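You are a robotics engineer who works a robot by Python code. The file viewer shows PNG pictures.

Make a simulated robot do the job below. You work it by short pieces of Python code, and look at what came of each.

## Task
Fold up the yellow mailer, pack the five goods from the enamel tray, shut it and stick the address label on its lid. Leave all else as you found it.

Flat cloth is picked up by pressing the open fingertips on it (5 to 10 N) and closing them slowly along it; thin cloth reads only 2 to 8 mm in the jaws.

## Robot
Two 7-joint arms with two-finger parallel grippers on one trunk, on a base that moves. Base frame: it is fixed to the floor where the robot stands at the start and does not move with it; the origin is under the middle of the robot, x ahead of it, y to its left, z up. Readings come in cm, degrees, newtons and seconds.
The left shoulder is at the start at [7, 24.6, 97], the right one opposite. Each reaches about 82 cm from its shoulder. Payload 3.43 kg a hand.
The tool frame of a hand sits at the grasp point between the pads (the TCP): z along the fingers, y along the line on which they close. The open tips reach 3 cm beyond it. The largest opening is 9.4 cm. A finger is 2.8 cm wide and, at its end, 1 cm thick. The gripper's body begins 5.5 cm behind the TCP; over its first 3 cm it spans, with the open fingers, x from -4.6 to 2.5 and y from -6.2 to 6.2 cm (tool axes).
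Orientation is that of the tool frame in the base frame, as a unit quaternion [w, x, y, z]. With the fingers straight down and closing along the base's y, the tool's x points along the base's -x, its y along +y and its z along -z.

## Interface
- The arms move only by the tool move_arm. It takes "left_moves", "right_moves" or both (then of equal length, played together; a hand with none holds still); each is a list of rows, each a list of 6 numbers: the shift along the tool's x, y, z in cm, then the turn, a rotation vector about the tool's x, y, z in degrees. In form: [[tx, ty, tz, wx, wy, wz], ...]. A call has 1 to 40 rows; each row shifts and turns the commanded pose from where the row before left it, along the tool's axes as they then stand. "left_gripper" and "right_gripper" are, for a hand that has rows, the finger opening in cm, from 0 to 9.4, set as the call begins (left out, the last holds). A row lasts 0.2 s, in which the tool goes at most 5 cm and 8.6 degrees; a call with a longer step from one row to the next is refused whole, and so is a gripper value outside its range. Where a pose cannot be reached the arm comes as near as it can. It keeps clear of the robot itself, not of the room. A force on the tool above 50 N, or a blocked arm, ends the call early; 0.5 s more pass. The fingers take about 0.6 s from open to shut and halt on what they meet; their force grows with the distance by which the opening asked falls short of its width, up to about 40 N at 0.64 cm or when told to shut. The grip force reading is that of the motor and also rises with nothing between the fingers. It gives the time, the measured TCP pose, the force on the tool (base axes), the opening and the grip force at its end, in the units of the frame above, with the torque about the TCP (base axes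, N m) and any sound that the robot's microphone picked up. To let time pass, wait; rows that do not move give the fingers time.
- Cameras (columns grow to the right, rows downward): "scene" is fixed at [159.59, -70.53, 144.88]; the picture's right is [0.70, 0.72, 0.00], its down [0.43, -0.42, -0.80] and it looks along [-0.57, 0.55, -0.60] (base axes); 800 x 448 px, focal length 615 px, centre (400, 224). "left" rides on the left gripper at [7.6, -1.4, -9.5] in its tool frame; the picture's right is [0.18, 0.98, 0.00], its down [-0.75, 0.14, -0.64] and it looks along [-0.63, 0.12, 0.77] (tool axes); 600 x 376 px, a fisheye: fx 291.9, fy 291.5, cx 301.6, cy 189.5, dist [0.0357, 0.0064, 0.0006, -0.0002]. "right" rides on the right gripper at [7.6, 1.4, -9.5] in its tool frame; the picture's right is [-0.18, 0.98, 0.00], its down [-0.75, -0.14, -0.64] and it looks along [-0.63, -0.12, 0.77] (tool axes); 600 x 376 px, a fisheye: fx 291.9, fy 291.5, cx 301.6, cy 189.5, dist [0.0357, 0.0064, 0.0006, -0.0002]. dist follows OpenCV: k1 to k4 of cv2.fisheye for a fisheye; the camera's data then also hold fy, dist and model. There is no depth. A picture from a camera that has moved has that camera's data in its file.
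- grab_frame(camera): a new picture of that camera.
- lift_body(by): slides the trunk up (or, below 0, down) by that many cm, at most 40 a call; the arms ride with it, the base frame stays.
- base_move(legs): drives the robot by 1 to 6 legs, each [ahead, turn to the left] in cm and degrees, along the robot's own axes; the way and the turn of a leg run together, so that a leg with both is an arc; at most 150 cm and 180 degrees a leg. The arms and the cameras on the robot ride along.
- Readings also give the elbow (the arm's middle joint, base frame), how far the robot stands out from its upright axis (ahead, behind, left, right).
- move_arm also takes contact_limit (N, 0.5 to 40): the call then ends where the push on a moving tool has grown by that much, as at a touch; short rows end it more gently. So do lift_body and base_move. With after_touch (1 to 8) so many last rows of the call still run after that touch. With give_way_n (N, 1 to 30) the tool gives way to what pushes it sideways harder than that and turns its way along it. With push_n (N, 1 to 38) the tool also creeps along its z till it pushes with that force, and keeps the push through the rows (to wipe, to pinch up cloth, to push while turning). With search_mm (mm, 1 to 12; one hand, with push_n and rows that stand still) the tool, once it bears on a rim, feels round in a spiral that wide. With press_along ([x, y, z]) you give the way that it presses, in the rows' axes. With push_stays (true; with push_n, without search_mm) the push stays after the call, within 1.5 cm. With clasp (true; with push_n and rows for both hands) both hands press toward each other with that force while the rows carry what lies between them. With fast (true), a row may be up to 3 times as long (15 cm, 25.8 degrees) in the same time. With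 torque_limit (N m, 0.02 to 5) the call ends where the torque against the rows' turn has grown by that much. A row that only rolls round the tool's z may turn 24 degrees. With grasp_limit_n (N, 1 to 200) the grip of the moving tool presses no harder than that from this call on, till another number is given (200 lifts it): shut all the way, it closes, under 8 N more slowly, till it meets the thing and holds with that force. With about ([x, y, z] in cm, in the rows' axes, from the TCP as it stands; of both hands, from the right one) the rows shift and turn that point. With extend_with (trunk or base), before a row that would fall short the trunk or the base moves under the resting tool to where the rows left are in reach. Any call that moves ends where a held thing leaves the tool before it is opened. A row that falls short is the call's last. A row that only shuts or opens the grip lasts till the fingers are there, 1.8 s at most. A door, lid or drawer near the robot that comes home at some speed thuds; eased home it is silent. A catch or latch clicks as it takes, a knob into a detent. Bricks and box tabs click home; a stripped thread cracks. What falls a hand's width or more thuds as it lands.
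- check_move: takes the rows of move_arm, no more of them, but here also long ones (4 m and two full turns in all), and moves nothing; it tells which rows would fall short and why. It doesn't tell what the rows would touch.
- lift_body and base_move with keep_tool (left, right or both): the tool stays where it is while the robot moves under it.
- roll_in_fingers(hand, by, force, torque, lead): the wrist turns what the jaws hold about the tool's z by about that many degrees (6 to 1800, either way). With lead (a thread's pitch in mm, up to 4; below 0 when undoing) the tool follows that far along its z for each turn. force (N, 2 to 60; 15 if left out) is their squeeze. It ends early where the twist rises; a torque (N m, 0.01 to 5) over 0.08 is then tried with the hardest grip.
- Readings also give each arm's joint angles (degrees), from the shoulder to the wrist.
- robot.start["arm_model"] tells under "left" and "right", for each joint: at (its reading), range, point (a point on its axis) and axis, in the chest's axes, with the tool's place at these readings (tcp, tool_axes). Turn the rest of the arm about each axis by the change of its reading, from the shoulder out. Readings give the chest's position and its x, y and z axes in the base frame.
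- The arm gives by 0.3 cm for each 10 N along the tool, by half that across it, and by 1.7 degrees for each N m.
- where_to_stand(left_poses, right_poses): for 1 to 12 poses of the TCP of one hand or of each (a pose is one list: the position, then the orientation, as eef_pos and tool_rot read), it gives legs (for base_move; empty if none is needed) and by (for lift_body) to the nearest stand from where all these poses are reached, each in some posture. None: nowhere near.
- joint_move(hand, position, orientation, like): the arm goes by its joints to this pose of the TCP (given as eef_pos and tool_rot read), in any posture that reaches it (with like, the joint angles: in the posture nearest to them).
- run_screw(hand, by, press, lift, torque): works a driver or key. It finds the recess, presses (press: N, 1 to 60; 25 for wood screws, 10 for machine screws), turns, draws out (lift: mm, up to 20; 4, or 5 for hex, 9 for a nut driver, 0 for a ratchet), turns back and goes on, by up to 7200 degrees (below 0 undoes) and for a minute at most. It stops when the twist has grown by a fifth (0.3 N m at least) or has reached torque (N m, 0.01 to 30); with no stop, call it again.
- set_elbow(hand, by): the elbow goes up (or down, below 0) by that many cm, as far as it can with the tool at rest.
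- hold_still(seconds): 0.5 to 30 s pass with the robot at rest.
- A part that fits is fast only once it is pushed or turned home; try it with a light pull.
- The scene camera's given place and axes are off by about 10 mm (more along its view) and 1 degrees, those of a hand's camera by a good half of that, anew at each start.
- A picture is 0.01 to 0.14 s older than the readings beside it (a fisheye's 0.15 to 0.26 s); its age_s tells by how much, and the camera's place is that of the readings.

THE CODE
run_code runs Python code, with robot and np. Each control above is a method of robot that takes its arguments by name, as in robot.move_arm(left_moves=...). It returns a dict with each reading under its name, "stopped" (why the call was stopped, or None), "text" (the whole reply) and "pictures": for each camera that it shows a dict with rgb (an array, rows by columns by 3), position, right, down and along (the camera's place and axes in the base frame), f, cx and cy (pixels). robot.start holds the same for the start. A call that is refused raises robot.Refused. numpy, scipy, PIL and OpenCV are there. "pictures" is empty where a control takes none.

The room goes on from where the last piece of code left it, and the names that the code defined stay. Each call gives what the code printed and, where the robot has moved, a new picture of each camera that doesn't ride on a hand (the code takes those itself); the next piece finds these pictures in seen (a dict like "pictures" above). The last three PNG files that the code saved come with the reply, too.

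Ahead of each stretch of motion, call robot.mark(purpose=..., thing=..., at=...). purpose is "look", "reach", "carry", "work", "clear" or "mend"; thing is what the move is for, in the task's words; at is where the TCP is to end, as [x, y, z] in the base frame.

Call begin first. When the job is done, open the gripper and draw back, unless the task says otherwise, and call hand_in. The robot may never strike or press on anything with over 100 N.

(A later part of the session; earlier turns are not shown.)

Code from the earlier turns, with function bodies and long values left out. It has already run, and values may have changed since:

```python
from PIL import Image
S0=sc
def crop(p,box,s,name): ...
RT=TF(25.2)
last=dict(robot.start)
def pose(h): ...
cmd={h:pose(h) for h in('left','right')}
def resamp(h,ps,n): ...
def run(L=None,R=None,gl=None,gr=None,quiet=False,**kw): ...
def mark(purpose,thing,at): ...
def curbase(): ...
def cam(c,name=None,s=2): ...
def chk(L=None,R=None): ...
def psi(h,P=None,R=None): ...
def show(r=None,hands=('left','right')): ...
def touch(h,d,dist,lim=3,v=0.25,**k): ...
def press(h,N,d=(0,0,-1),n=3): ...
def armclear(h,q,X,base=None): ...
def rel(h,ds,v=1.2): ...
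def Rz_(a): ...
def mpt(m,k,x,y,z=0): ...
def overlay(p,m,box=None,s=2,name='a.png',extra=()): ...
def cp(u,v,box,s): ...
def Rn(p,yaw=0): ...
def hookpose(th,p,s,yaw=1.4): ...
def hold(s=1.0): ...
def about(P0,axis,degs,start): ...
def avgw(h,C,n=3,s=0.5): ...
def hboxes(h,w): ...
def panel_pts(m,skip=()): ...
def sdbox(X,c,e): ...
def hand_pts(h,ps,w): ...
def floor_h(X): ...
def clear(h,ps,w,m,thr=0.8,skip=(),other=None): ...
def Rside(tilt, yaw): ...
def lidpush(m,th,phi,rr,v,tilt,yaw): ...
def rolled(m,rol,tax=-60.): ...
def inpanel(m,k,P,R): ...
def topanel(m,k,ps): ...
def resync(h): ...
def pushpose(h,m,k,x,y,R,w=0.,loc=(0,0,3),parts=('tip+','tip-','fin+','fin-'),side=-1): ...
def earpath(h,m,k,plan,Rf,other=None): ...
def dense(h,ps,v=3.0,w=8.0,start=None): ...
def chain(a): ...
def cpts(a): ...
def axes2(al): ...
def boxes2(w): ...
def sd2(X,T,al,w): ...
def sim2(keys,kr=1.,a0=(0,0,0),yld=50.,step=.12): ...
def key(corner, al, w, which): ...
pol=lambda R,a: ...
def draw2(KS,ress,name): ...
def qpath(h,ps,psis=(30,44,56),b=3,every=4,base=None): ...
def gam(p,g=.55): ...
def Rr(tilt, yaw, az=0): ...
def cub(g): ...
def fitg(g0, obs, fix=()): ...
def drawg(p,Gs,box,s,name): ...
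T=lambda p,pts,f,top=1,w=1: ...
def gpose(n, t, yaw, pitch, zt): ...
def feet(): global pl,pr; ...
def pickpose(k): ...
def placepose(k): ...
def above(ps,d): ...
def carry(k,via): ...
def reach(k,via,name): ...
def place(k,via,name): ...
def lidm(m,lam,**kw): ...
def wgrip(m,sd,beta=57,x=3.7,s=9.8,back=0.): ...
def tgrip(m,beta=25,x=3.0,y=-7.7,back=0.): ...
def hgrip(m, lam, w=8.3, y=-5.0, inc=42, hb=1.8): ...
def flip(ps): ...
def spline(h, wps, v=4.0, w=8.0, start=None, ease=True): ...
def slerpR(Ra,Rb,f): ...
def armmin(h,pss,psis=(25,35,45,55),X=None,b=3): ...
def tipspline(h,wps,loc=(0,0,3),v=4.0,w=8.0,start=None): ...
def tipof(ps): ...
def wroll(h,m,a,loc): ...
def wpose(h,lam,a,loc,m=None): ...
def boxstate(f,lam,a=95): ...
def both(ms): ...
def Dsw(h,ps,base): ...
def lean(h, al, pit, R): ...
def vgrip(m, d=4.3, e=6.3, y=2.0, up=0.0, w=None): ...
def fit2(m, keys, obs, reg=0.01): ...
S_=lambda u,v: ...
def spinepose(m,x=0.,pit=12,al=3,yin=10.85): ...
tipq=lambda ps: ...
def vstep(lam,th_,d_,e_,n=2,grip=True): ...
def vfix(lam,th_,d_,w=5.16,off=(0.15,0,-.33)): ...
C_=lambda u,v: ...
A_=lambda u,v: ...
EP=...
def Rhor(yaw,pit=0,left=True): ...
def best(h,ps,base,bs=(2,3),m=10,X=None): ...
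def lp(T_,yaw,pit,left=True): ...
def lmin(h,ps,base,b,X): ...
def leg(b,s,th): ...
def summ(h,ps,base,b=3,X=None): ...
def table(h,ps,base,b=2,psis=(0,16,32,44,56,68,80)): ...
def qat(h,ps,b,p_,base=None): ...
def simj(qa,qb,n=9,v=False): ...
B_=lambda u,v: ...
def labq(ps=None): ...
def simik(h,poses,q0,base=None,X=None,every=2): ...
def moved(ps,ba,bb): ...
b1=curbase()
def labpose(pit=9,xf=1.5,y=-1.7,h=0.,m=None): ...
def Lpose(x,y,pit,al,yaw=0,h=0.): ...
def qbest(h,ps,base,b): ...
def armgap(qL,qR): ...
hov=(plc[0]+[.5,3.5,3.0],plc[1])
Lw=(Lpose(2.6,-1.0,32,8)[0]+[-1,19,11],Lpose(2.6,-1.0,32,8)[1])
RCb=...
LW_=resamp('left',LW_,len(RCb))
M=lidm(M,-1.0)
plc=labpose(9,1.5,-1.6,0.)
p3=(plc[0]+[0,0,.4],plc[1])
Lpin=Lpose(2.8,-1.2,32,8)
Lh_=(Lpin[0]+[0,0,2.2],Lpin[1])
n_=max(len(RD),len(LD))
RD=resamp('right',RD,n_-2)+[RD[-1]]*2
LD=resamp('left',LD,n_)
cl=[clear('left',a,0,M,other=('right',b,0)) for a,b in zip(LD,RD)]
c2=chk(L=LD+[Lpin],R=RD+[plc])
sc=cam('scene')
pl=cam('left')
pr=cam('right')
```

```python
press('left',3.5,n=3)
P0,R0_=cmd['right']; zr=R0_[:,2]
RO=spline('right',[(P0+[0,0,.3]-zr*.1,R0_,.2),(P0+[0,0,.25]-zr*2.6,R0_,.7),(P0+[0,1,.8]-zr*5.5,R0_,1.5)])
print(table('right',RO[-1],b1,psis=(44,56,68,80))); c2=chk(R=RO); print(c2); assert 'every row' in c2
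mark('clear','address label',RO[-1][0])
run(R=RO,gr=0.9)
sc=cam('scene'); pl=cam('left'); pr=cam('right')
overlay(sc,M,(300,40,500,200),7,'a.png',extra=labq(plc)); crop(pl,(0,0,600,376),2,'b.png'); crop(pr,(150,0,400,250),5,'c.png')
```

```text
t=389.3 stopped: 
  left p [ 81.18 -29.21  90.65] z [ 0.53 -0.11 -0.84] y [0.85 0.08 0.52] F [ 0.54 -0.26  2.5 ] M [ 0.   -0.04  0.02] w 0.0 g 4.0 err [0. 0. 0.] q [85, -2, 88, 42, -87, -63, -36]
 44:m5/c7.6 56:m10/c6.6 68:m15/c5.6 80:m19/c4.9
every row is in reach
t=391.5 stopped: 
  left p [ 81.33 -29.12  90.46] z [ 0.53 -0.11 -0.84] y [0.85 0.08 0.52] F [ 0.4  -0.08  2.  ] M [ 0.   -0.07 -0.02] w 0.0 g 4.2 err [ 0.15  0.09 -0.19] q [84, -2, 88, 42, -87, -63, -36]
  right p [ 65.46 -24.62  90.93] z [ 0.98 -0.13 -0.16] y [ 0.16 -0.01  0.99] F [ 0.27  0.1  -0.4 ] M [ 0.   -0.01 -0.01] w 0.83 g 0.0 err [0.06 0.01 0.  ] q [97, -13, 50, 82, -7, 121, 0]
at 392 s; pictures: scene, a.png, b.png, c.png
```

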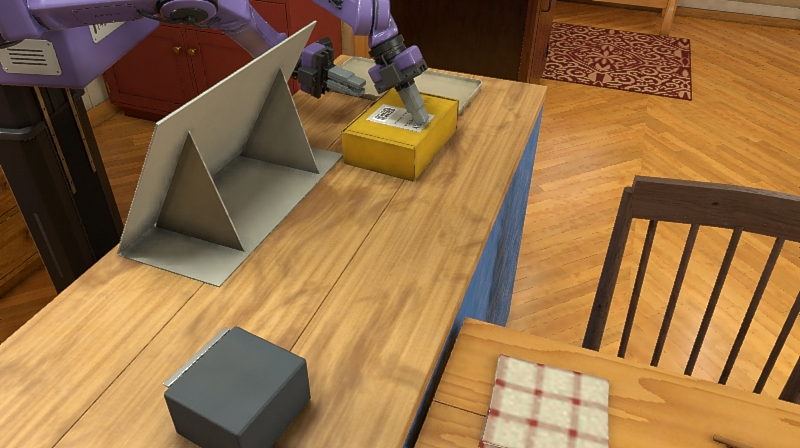

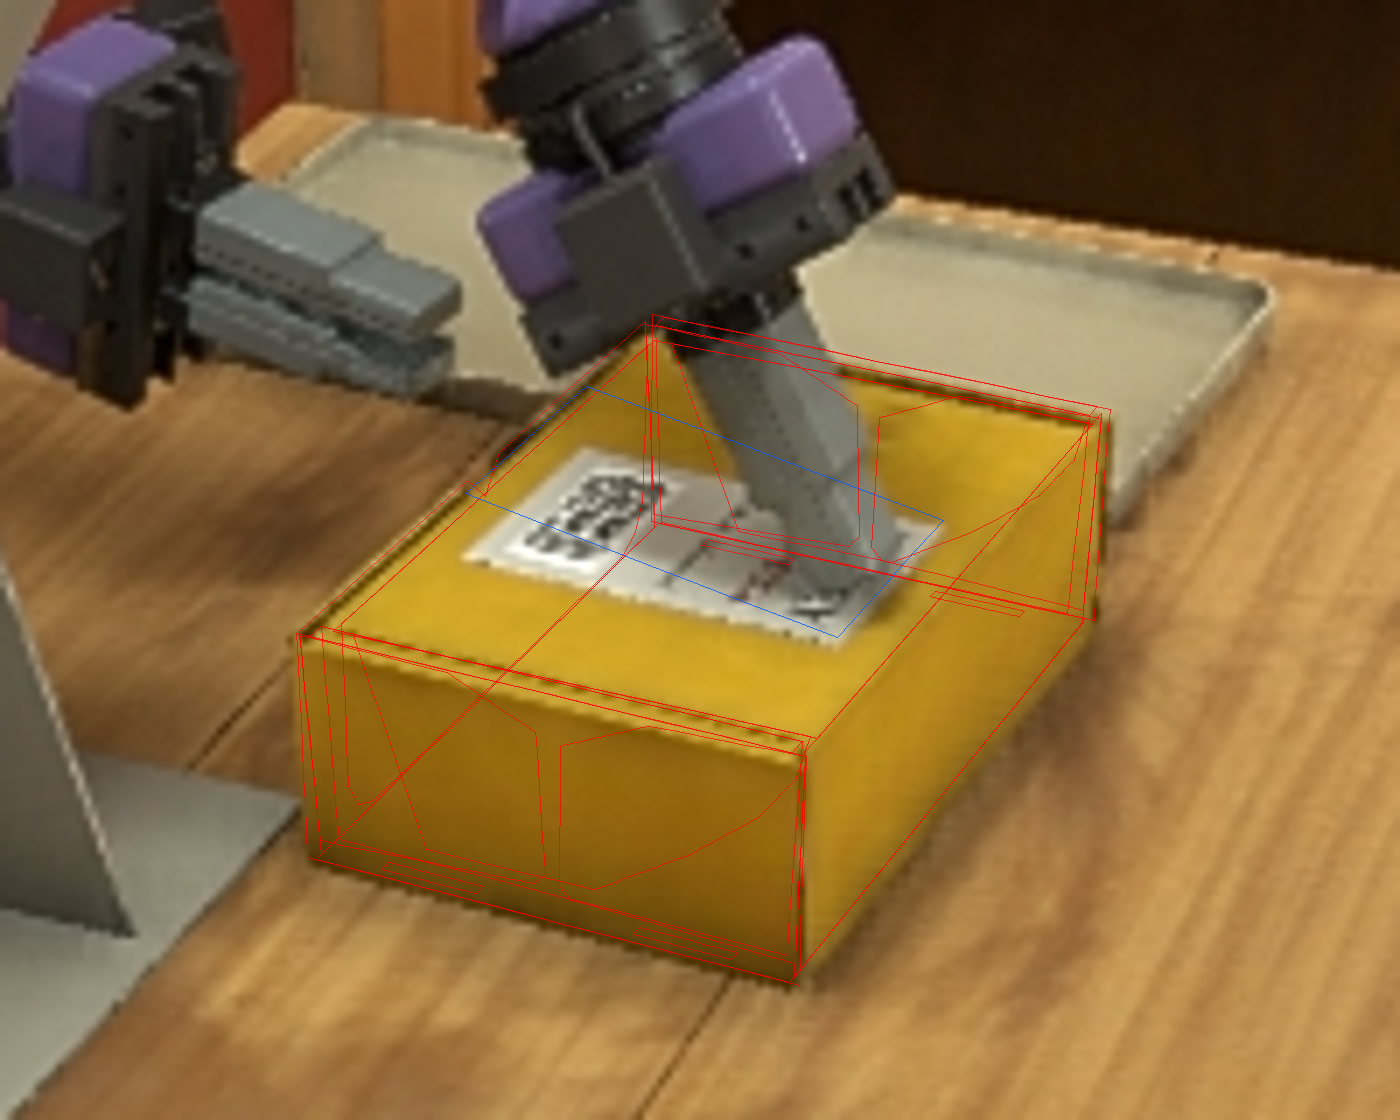

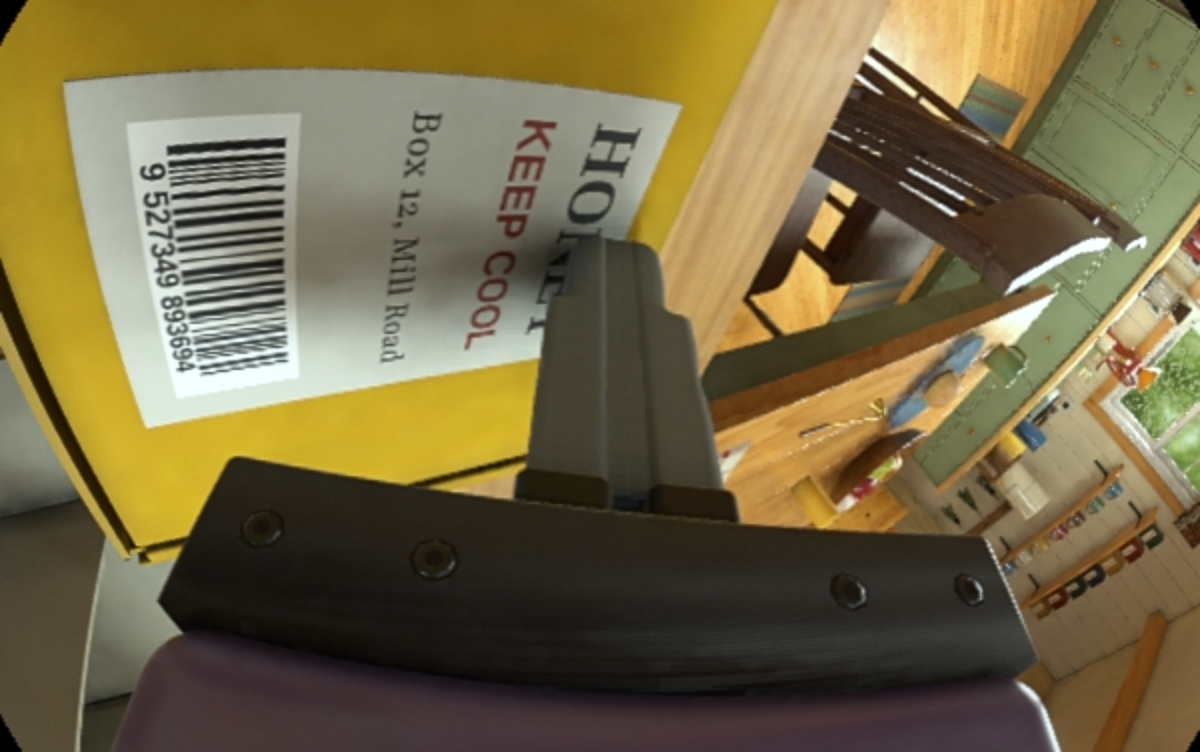

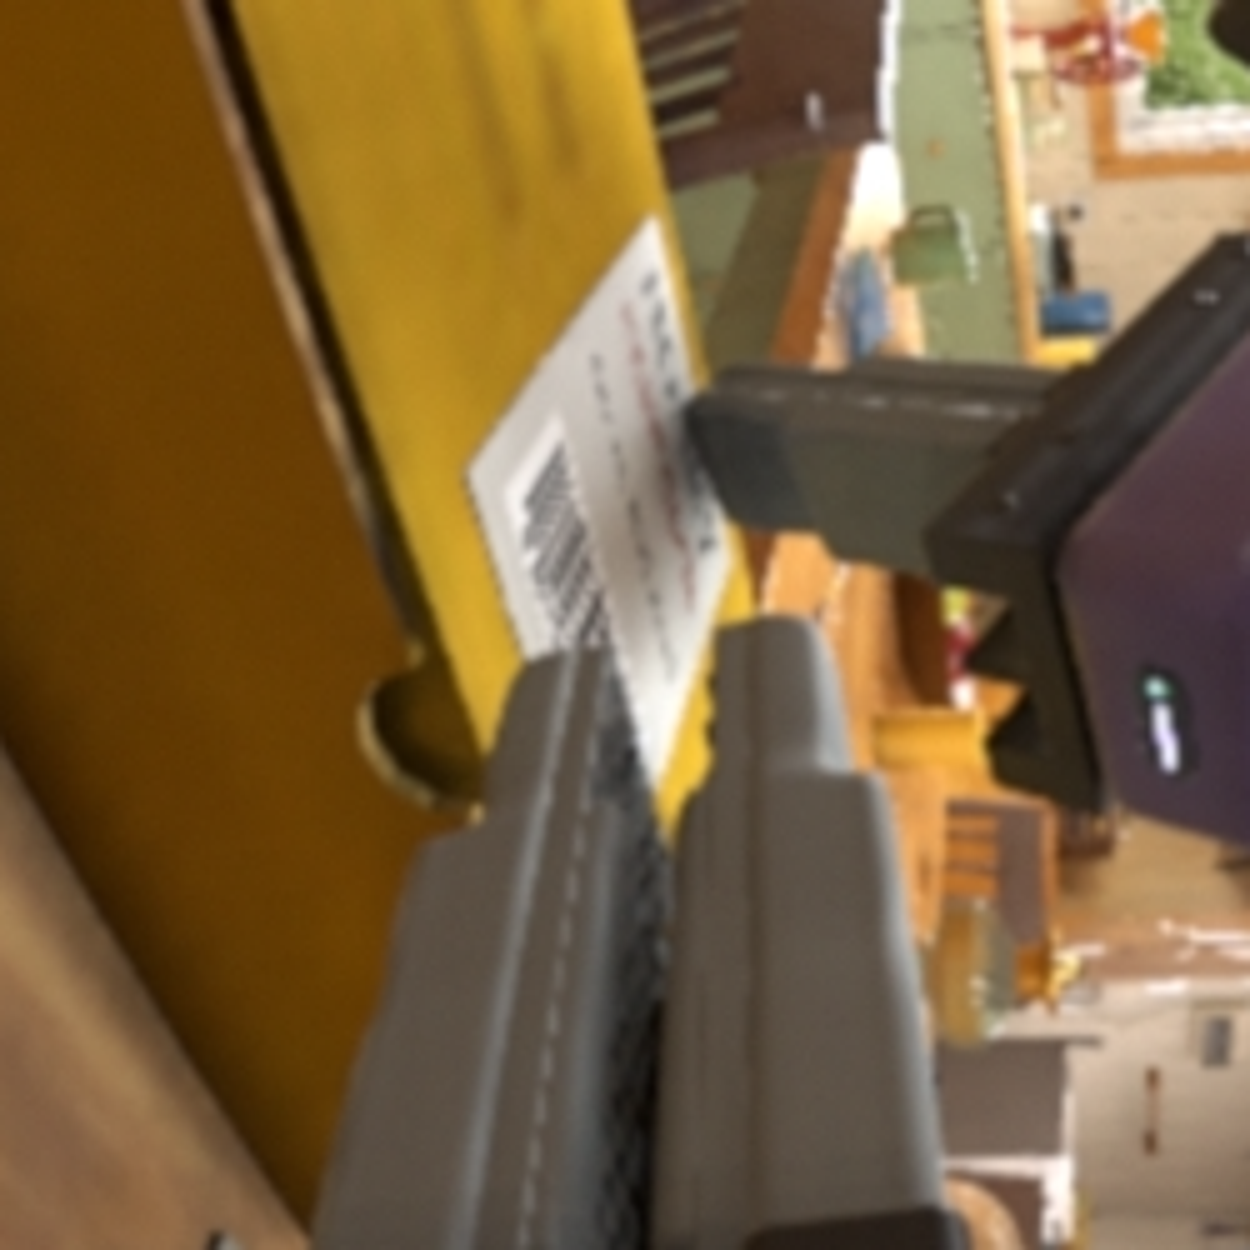

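```python
resync('left')
mark('work','address label: press it on',Lpose(7.2,-1.6,24,0)[0])
r=run(L=[cmd['left']]*5,push_n=8,press_along=[float(x) for x in cmd['left'][1].T@[0,0,-1.]],quiet=True); show(hands=('left',))
def dabpose(x,y,pit,h=0.): return Lpose(x,y,pit,0,M['yaw'],h)
def lowz(ps): return min((ps[0]+ps[1]@[a,b,3])[2] for a in(-1.3,1.3) for b in(-.9,.9))
print('tip z',lowz(pose('left')),'lid',mpt(M,'lid',2.8,0,-.2)[2])
d1=dabpose(7.2,-1.6,24,.45)
LH=spline('left',[(cmd['left'][0]+[0,0,1.0],cmd['left'][1],.7),(d1[0]+[.8,0,.7],d1[1],2),(d1[0],d1[1],.6)])
P0,R0_=cmd['right']
RB_=spline('right',[(P0+[-5,1,1.5],R0_),(P0+[-10,0,4],Rhor(2,12))],v=2.5)
n_=max(len(LH),len(RB_)); LH=resamp('left',LH,n_); RB_=resamp('right',RB_,n_)
print([clear('left',a,0,M,thr=0,other=('right',b,.9)) for a,b in zip(LH,RB_)],table('right',RB_[-1],b1,psis=(44,56,68,80)),clear('right',RB_[-1],.9,M))
c2=chk(L=LH,R=RB_); print(c2)
if 'every row' in c2:
    run(L=LH,R=RB_,quiet=True)
    touch('left',(0,0,-1),1.0,lim=5,v=.2); print('tip z',lowz(pose('left')),'lid',mpt(M,'lid',7.2,0,-.2)[2])
sc=cam('scene'); pl=cam('left'); pr=cam('right')
crop(sc,(300,40,500,200),7,'a.png'); crop(pl,(0,0,600,376),2,'b.png'); crop(pr,(0,0,400,250),3,'c.png')
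```

```text
t=392.7 stopped: 
  left p [ 81.24 -29.08  90.3 ] z [ 0.53 -0.11 -0.84] y [0.85 0.07 0.53] F [ 0.85 -0.07  7.4 ] M [ 0.06 -0.07 -0.06] w 0.0 g 4.3 err [0. 0. 0.] q [84, -2, 87, 42, -87, -62, -36]
tip z 87.13640679730189 lid 87.35003666710162
['', '', '', '', '']  44:m6/c15.8 56:m11/c13.3 68:m16/c9.5 80:m14/c6.6 
every row is in reach
t=396.7 stopped: stopped in row 5 (left hand): the force on the tool changed by as much
  left p [ 77.25 -28.24  90.08] z [ 0.4  -0.04 -0.91] y [ 0.91 -0.07  0.4 ] F [ 0.81 -0.38  1.2 ] M [-0.   -0.01 -0.02] w 0.0 g 4.4 err [0. 0. 0.] q [87, 2, 84, 51, -80, -75, -36]
tip z 86.95861858882687 lid 87.27324607877758
at 397 s; pictures: scene, a.png, b.png, c.png
```

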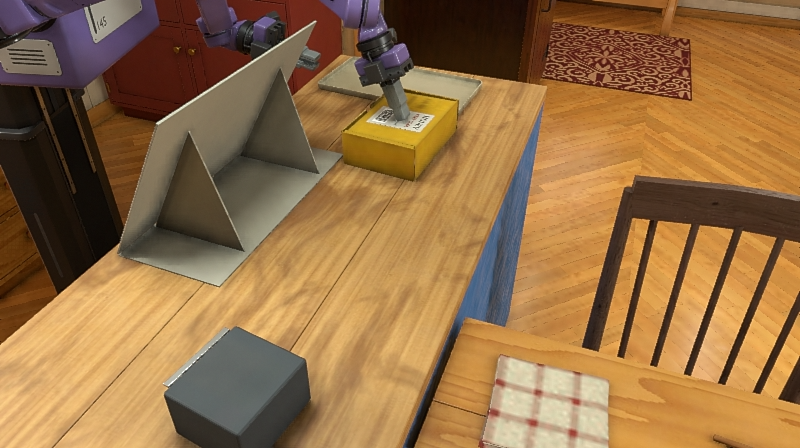

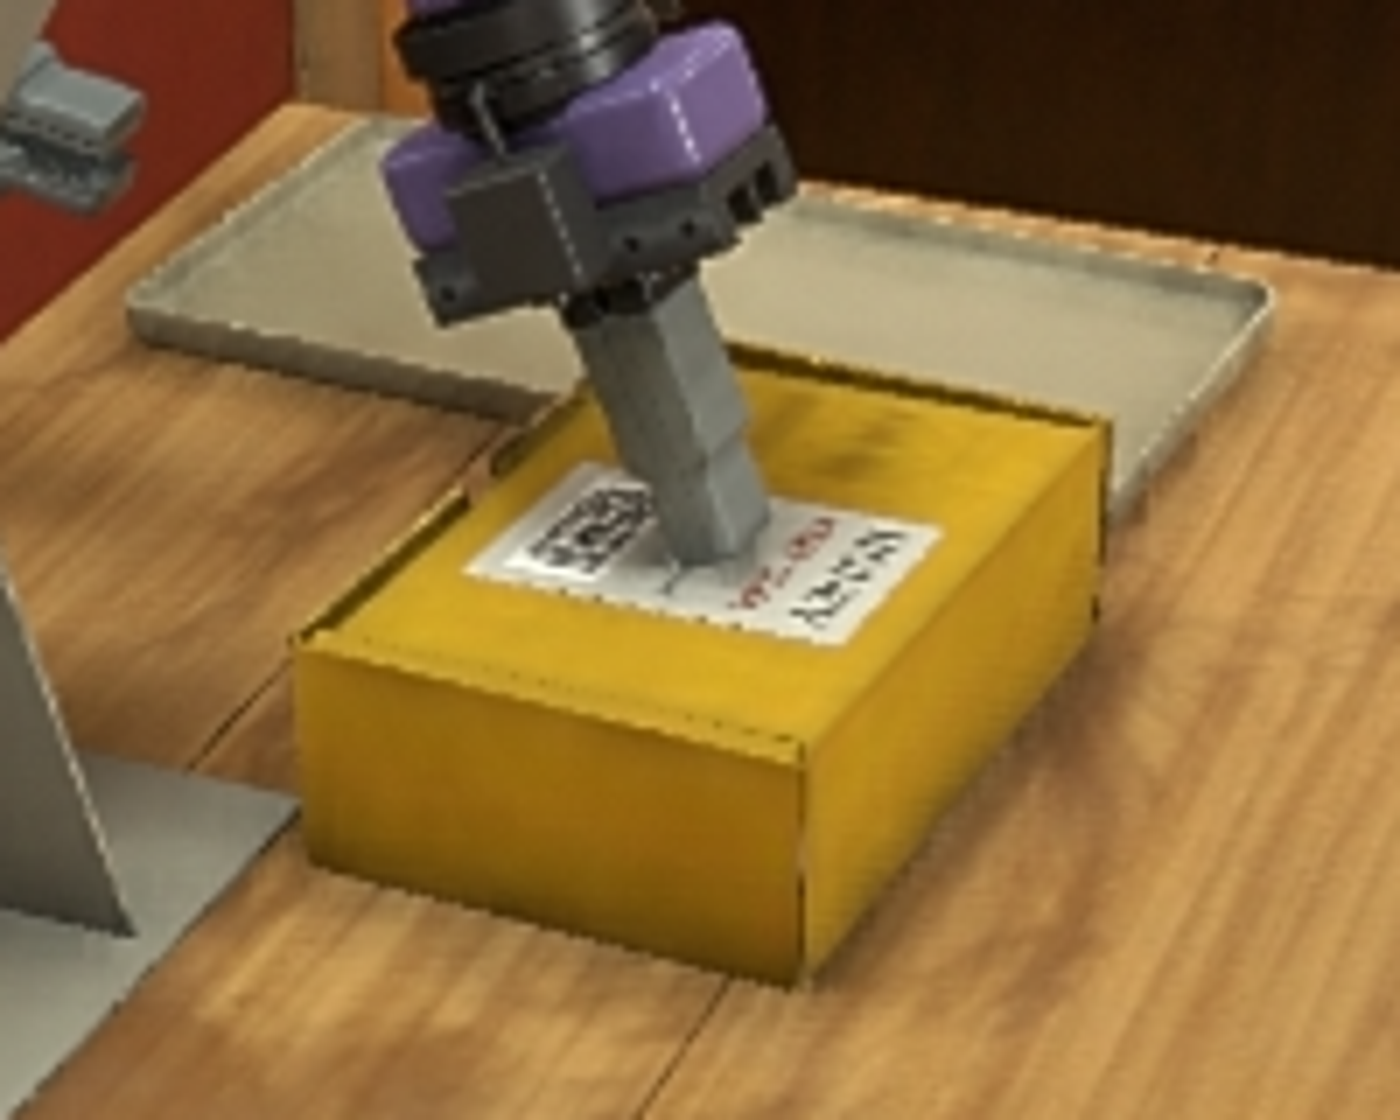

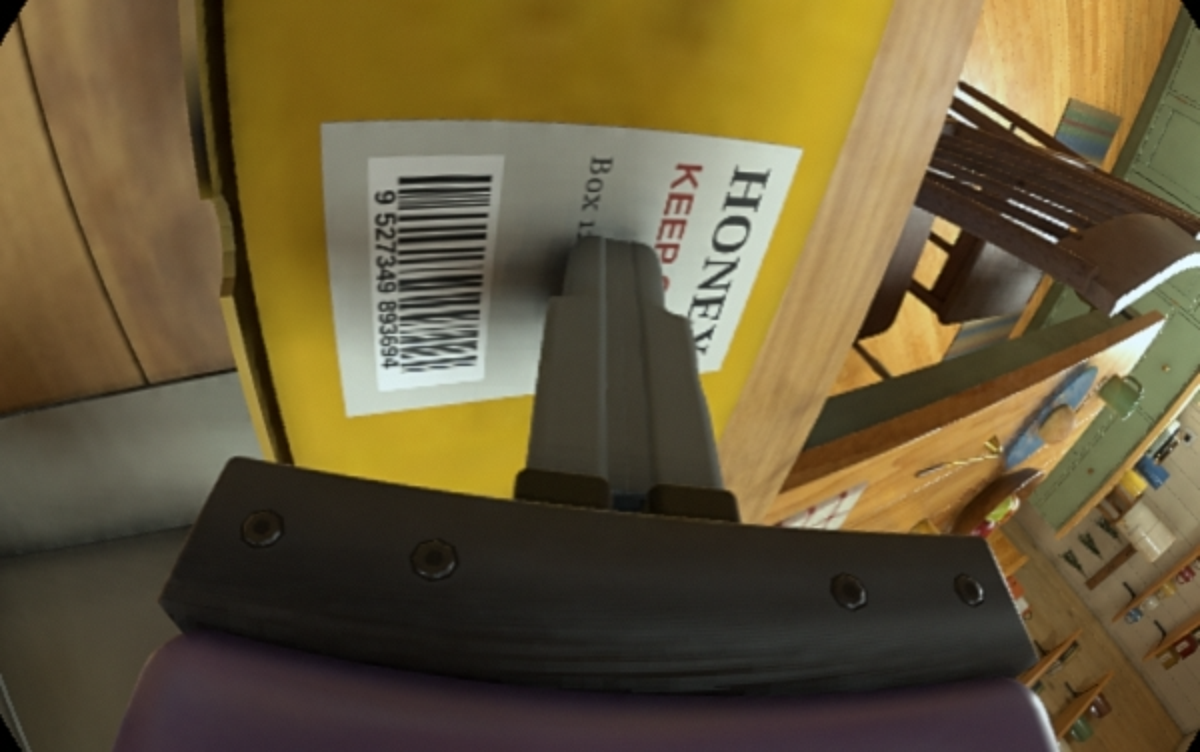

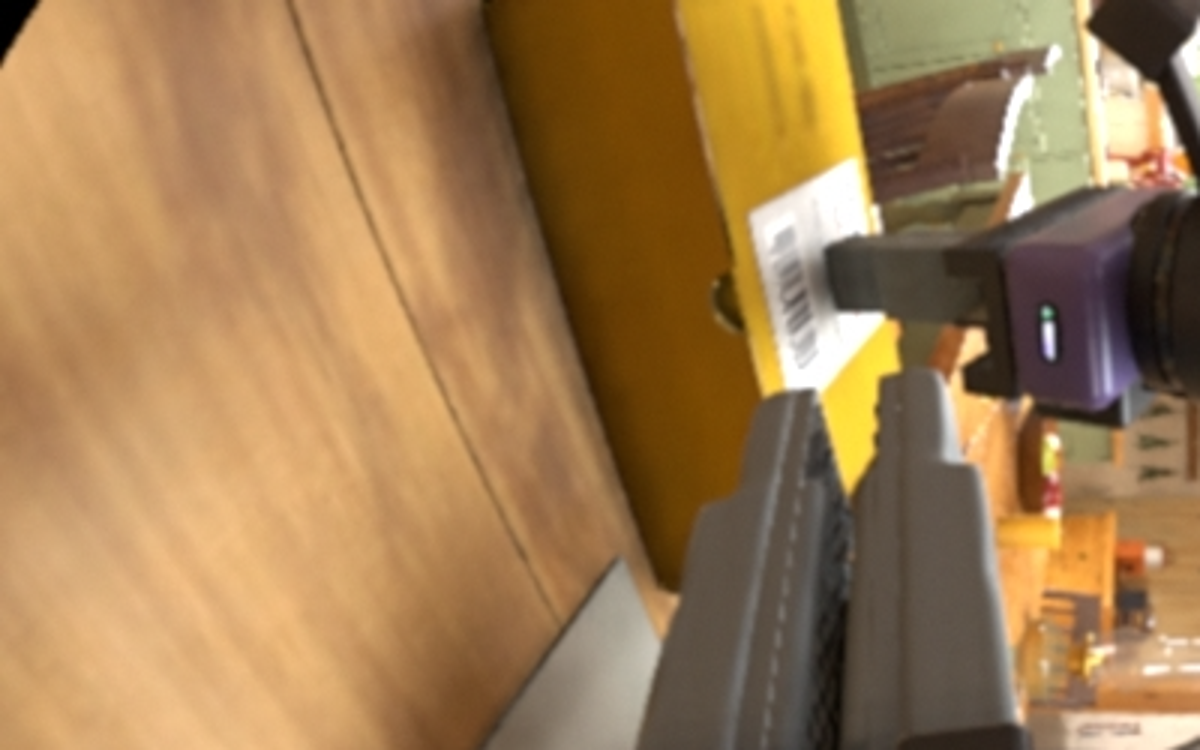

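```python
run(L=rel('left',[(0,0,-.3)],v=.15)+[(cmd['left'][0]+[0,0,-.3],cmd['left'][1])]*3,quiet=True); show(hands=('left',)); print('tip z',lowz(pose('left')))
sc=cam('scene'); crop(sc,(300,40,500,200),7,'a.png')
```

```text
t=397.8 stopped: 
  left p [ 77.24 -28.24  90.03] z [ 0.41 -0.04 -0.91] y [ 0.91 -0.07  0.41] F [ 0.55 -0.48  7.9 ] M [ 0.02 -0.05 -0.02] w 0.0 g 4.3 err [-0.01 -0.    0.25] q [87, 2, 84, 51, -81, -74, -36]
tip z 86.91363564333456
at 398 s; pictures: scene, a.png
```

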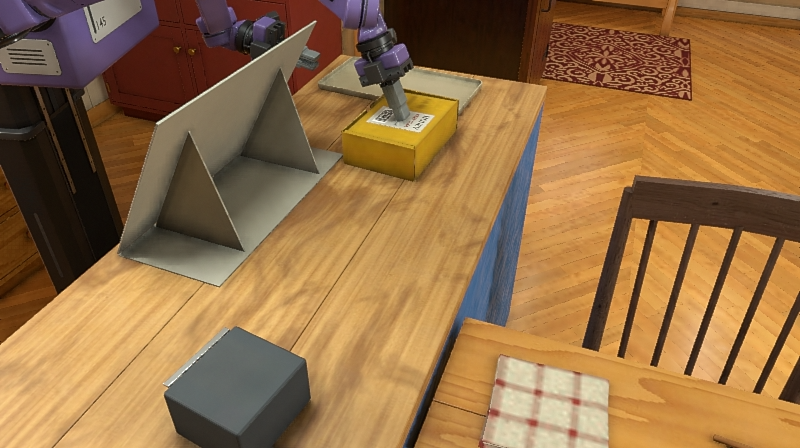

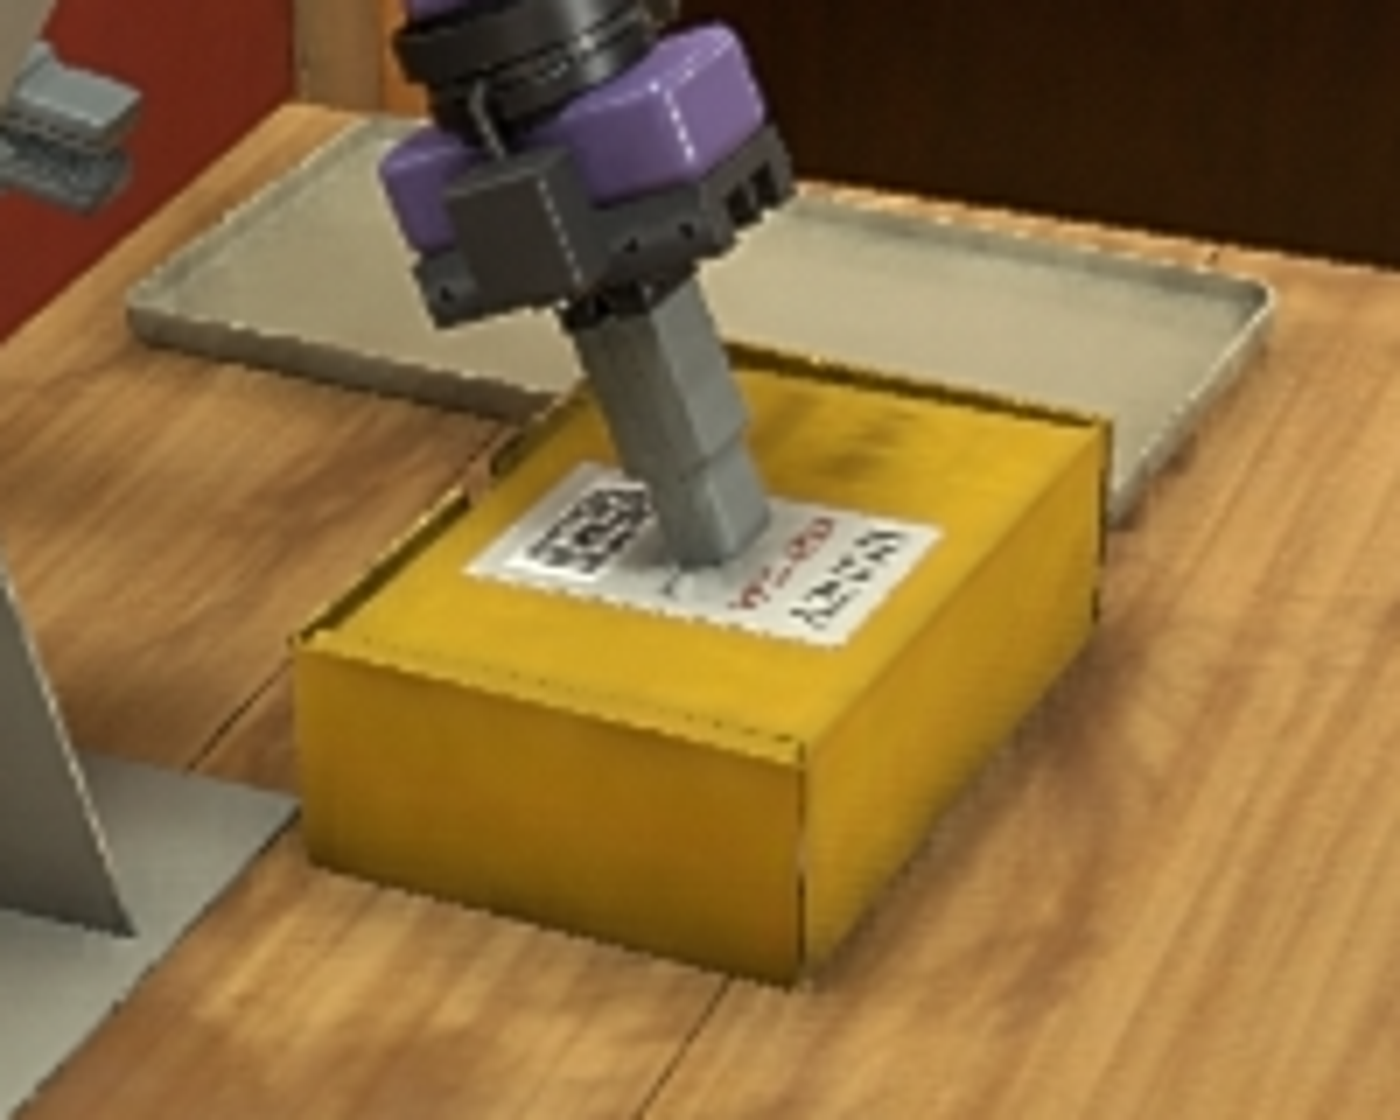

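```python
def dab(x,y,pit,al,h):
    ps=Lpose(x,y,pit,al,M['yaw'],0.); zc=86.95-0.052*(x-7.2)
    return (ps[0]+[0,0,zc+h-lowz(ps)],ps[1])
pts_=[(11.3,-3.5,10,8),(11.3,0.7,12,3),(3.2,0.5,30,0)]
seq=[(cmd['left'][0]+[0,0,.9],cmd['left'][1])]; stops=[]
for x,y,pit,al in pts_:
    print(x,y,'D %.1f'%Dsw('left',dab(x,y,pit,al,0),curbase()),clear('left',dab(x,y,pit,al,0),0,M,thr=-1,other=('right',cmd['right'],.9)))
ok=True
for i,(x,y,pit,al) in enumerate(pts_):
    a=cmd['left']; dn_=dab(x,y,pit,al,-.25)
    ps=spline('left',[(a[0]+[0,0,.9],a[1],.6),dab(x,y,pit,al,.8)+(3.,),dab(x,y,pit,al,.1)+(.5,)])+[dn_]*3
    c2=chk(L=ps)
    if 'every row' not in c2: print(c2); ok=False; break
    mark('work','address label: press it on',dn_[0])
    run(L=ps,quiet=True); show(hands=('left',)); print('   tip z',lowz(pose('left')))
    if last['stopped'] or np.linalg.norm(last['left_ft_force'])>16: ok=False; break
sc=cam('scene'); crop(sc,(300,40,500,200),7,'a.png')
```

```text
11.3 -3.5 D 60.0 
11.3 0.7 D 59.0 
3.2 0.5 D 60.7 
t=399.5 stopped: 
  left p [ 73.79 -30.75  90.06] z [ 0.16 -0.15 -0.98] y [ 0.98 -0.06  0.17] F [-0.31  0.04  8.4 ] M [ 0.05 -0.01 -0.01] w 0.0 g 4.5 err [ 0.11 -0.08  0.31] q [87, -1, 88, 45, -62, -88, -37]
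   tip z 86.80383920885633
t=401.2 stopped: 
  left p [ 73.93 -26.76  89.92] z [ 0.2  -0.06 -0.98] y [ 0.97 -0.08  0.21] F [-2.11  0.44  7.7 ] M [0.06 0.09 0.03] w 0.0 g 4.3 err [ 0.03 -0.01  0.25] q [87, 4, 86, 51, -67, -88, -36]
   tip z 86.74102458347967
t=403.1 stopped: 
  left p [ 81.12 -26.39  90.11] z [ 0.5  -0.04 -0.87] y [ 0.86 -0.08  0.5 ] F [1.22 1.19 5.4 ] M [ 0.02 -0.02  0.  ] w 0.0 g 4.7 err [0.05 0.01 0.15] q [85, -1, 85, 40, -85, -66, -45]
   tip z 87.0567432276323
at 403 s; pictures: scene, a.png
```

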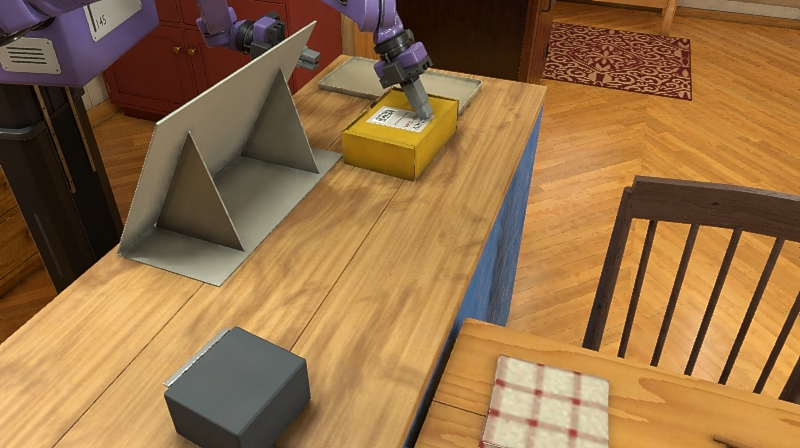

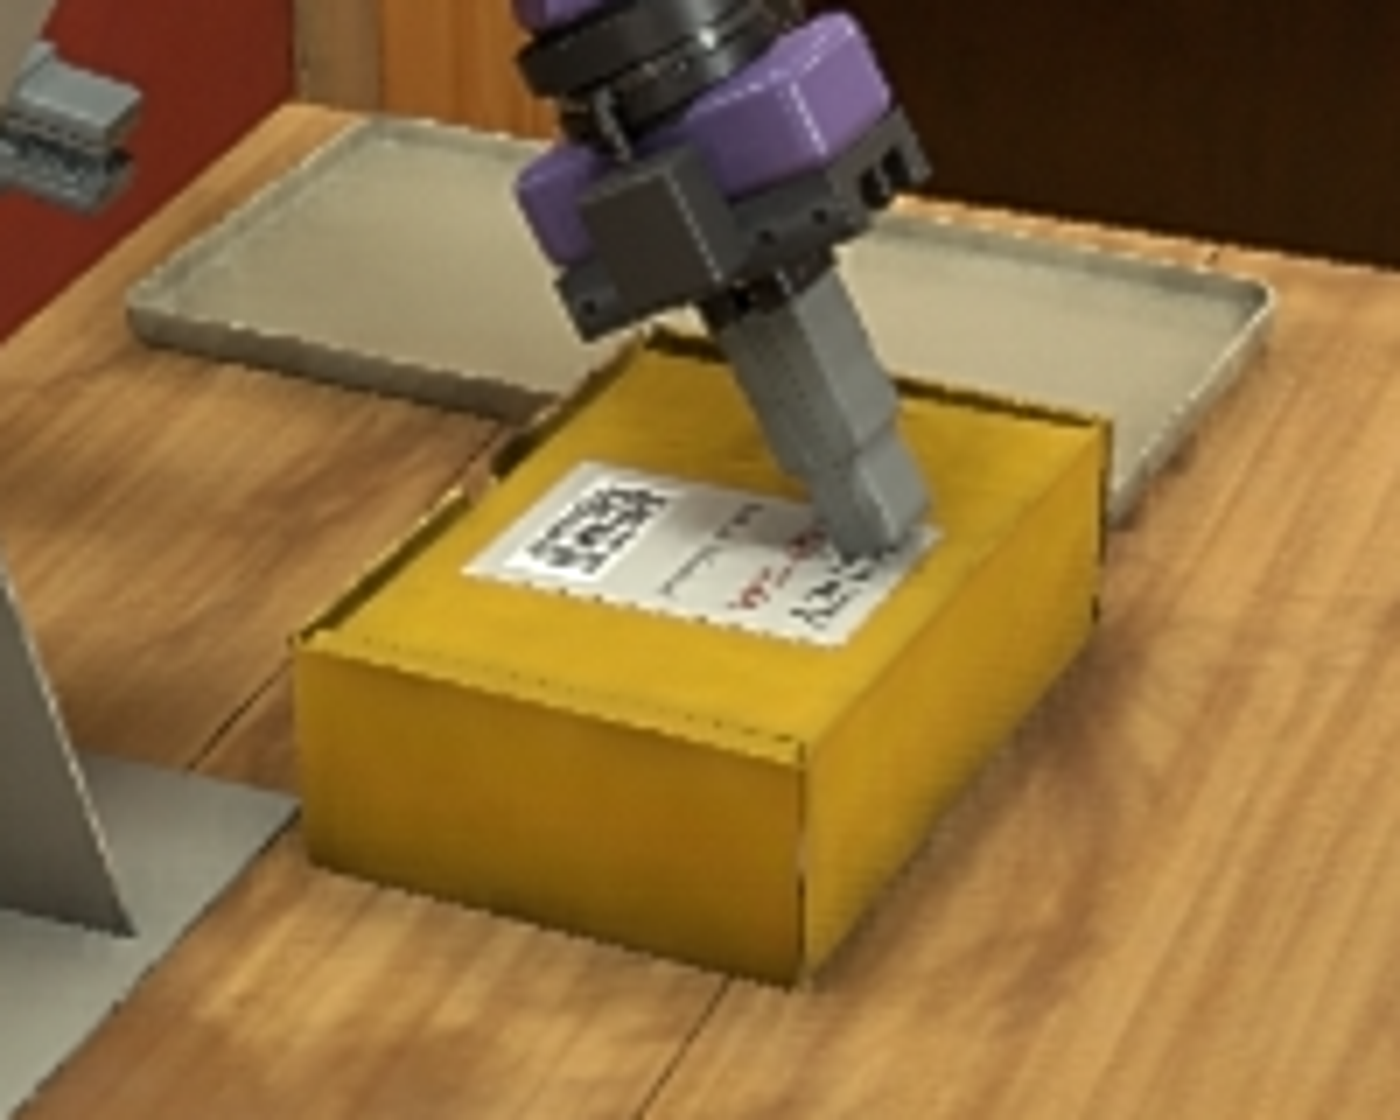

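```python
a=cmd['left']
LO=spline('left',[(a[0]+[0,0,1.3],a[1],.7),(a[0]+[-2,6,8],a[1]),(np.array([70,-8,105.]),Rn(20)@Rz_(180))],v=3.5)
P0,R0_=cmd['right']; RO=spline('right',[(P0+[-4,1,3],R0_)],v=1.2); RO=resamp('right',RO,len(LO))
print([clear('left',x,7,M,thr=0,other=('right',y,7)) for x,y in zip(LO,RO)][2:],clear('right',RO[-1],7,M))
c2=chk(L=LO,R=RO); print(c2); assert 'every row' in c2
mark('clear','mailer',LO[-1][0])
run(L=LO[:3],R=RO[:3],quiet=True)
run(L=LO[3:],R=RO[3:],gl=8.,gr=8.)
sc=cam('scene'); pl=cam('left'); pr=cam('right')
crop(sc,(300,40,500,200),7,'a.png'); crop(pl,(0,0,600,376),2,'b.png')
Image.fromarray(((sc['rgb'].astype(int)+S0['rgb'])//2).astype(np.uint8)).resize((1600,896),Image.BICUBIC).save('c.png')
```

```text
['', '', '', '', '', '', '', ''] 
every row is in reach
t=406.3 stopped: 
  left p [ 70.31  -7.94 105.05] z [ 0.34  0.   -0.94] y [ 0.94 -0.01  0.34] F [ 0.04  0.09 -0.3 ] M [ 0.02 -0.02 -0.01] w 7.95 g 0.0 err [0.31 0.06 0.05] q [102, 35, 89, 74, -62, -96, -36]
  right p [ 51.42 -23.79  97.82] z [ 0.98  0.04 -0.21] y [0.21 0.01 0.98] F [-0.36 -0.05  0.4 ] M [ 0.02 -0.01  0.  ] w 8.03 g 0.1 err [ 0.02 -0.15 -0.11] q [114, -17, 61, 107, -2, 135, -2]
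at 406 s; pictures: scene, a.png, b.png, c.png
```

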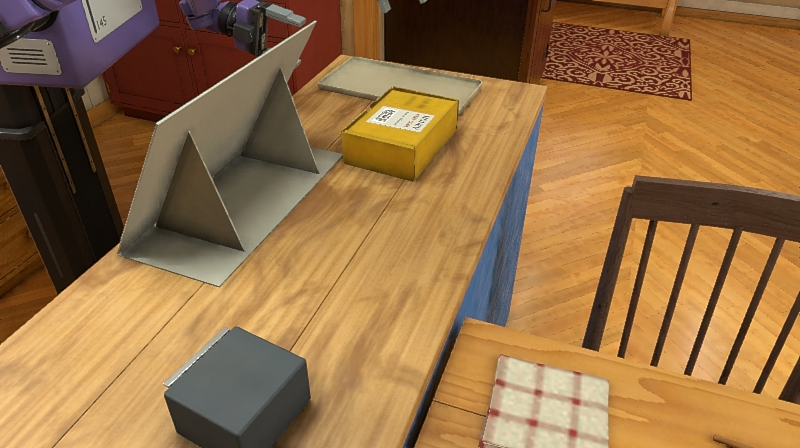

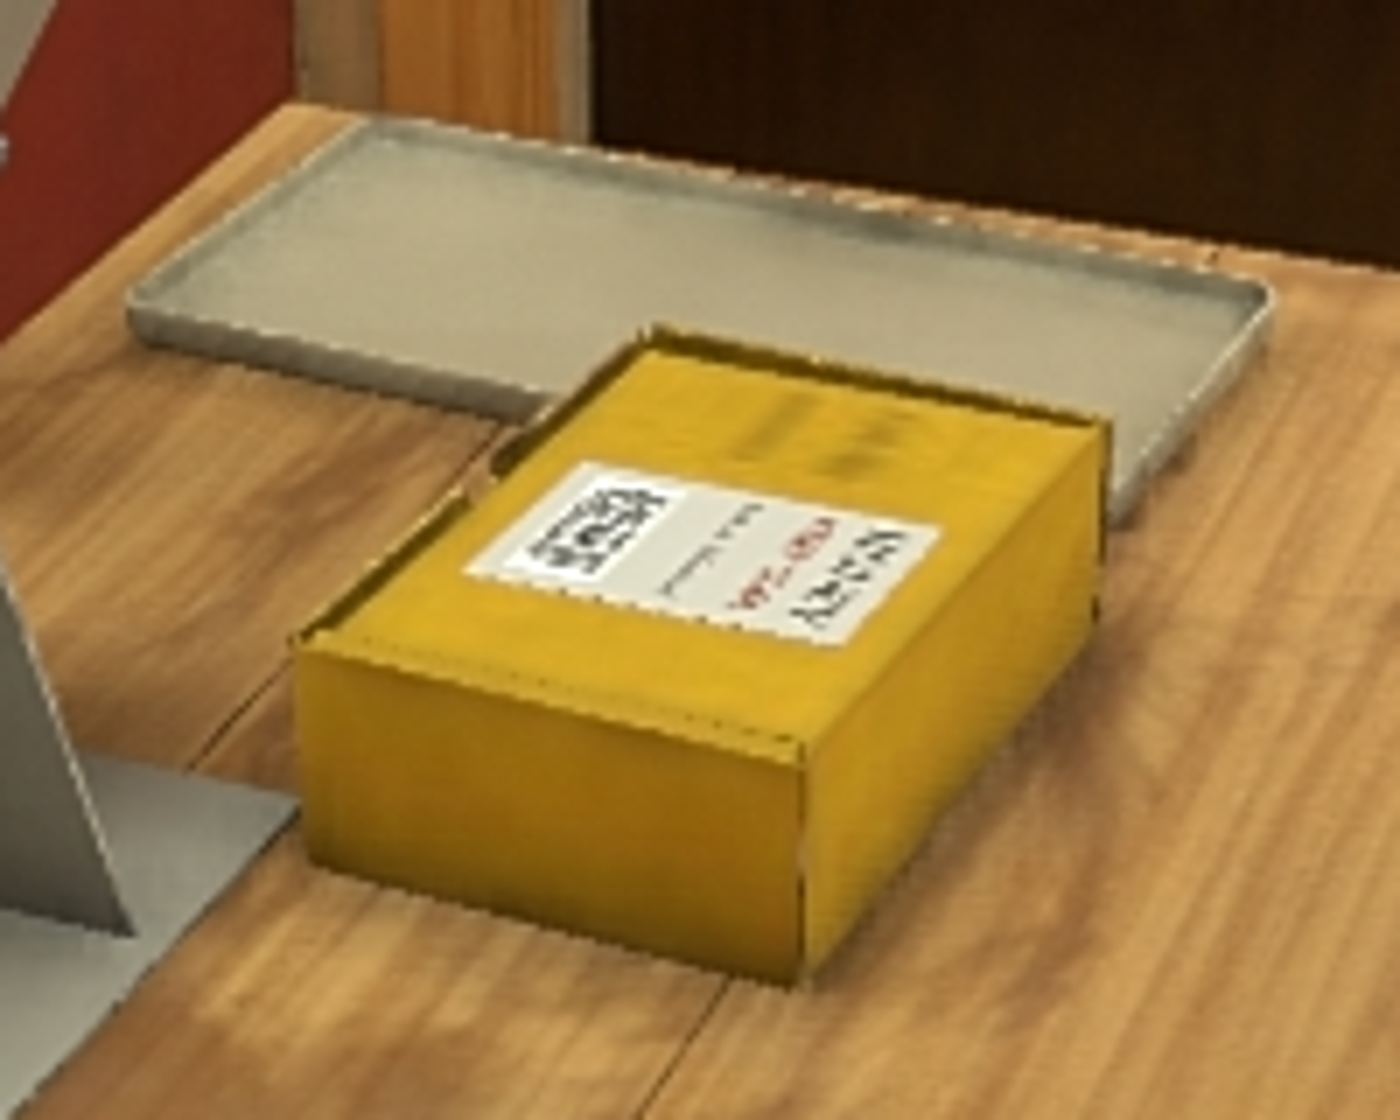

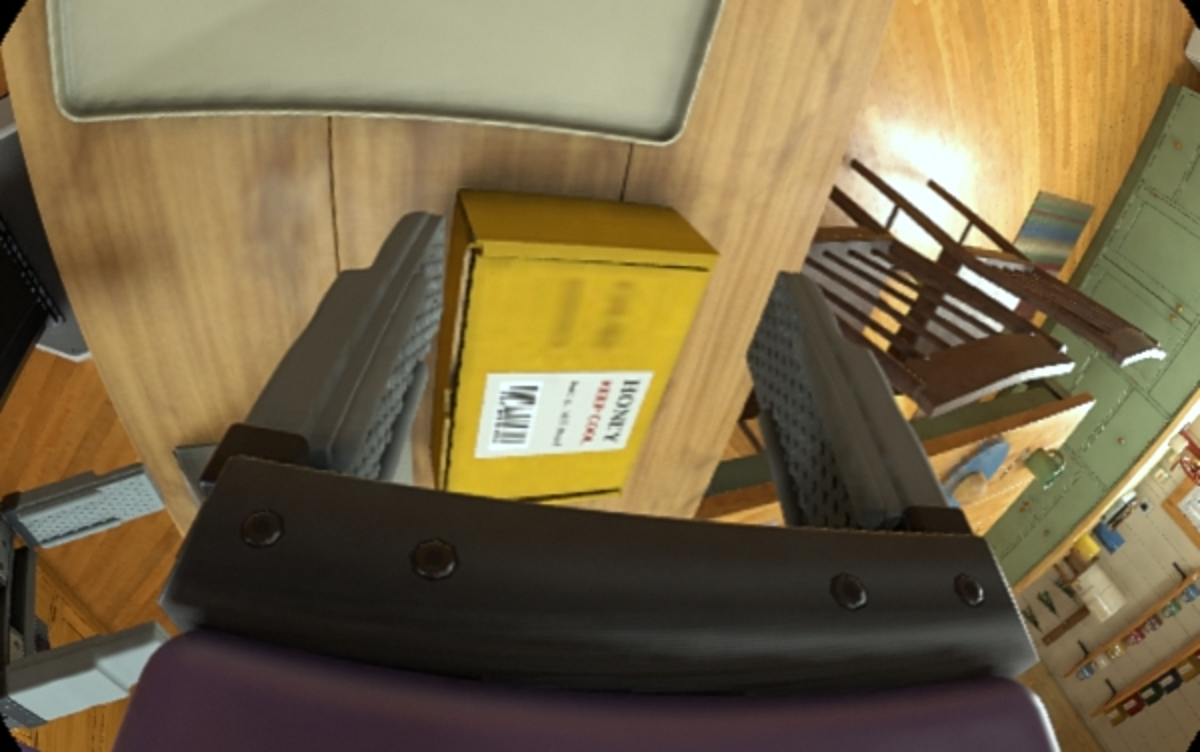

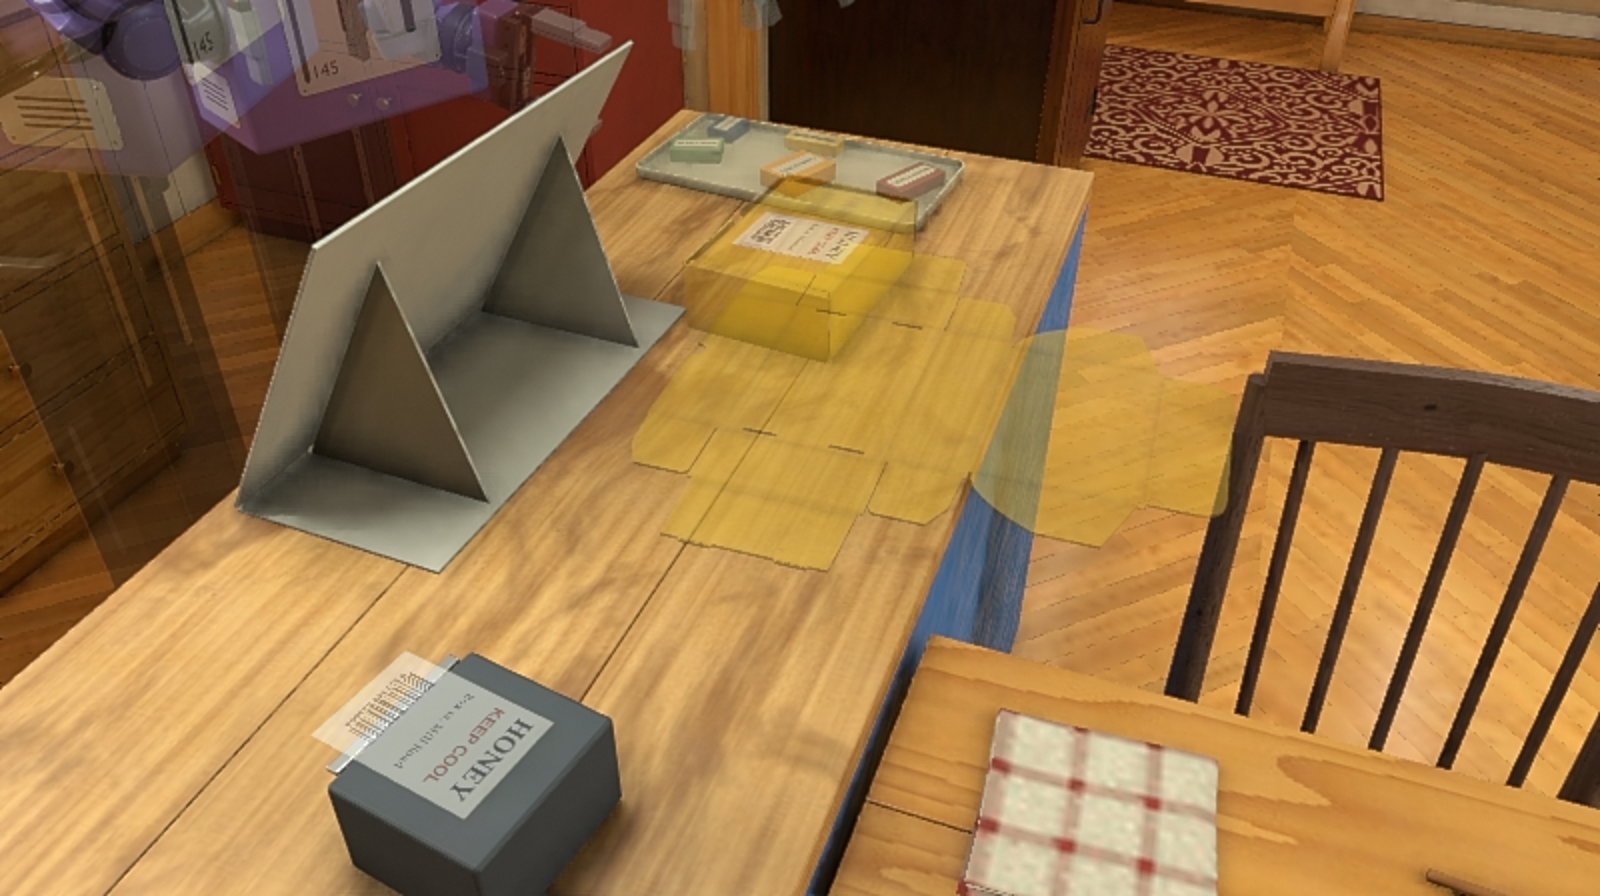

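Request:
hand_in()

```text
Handed in.
```

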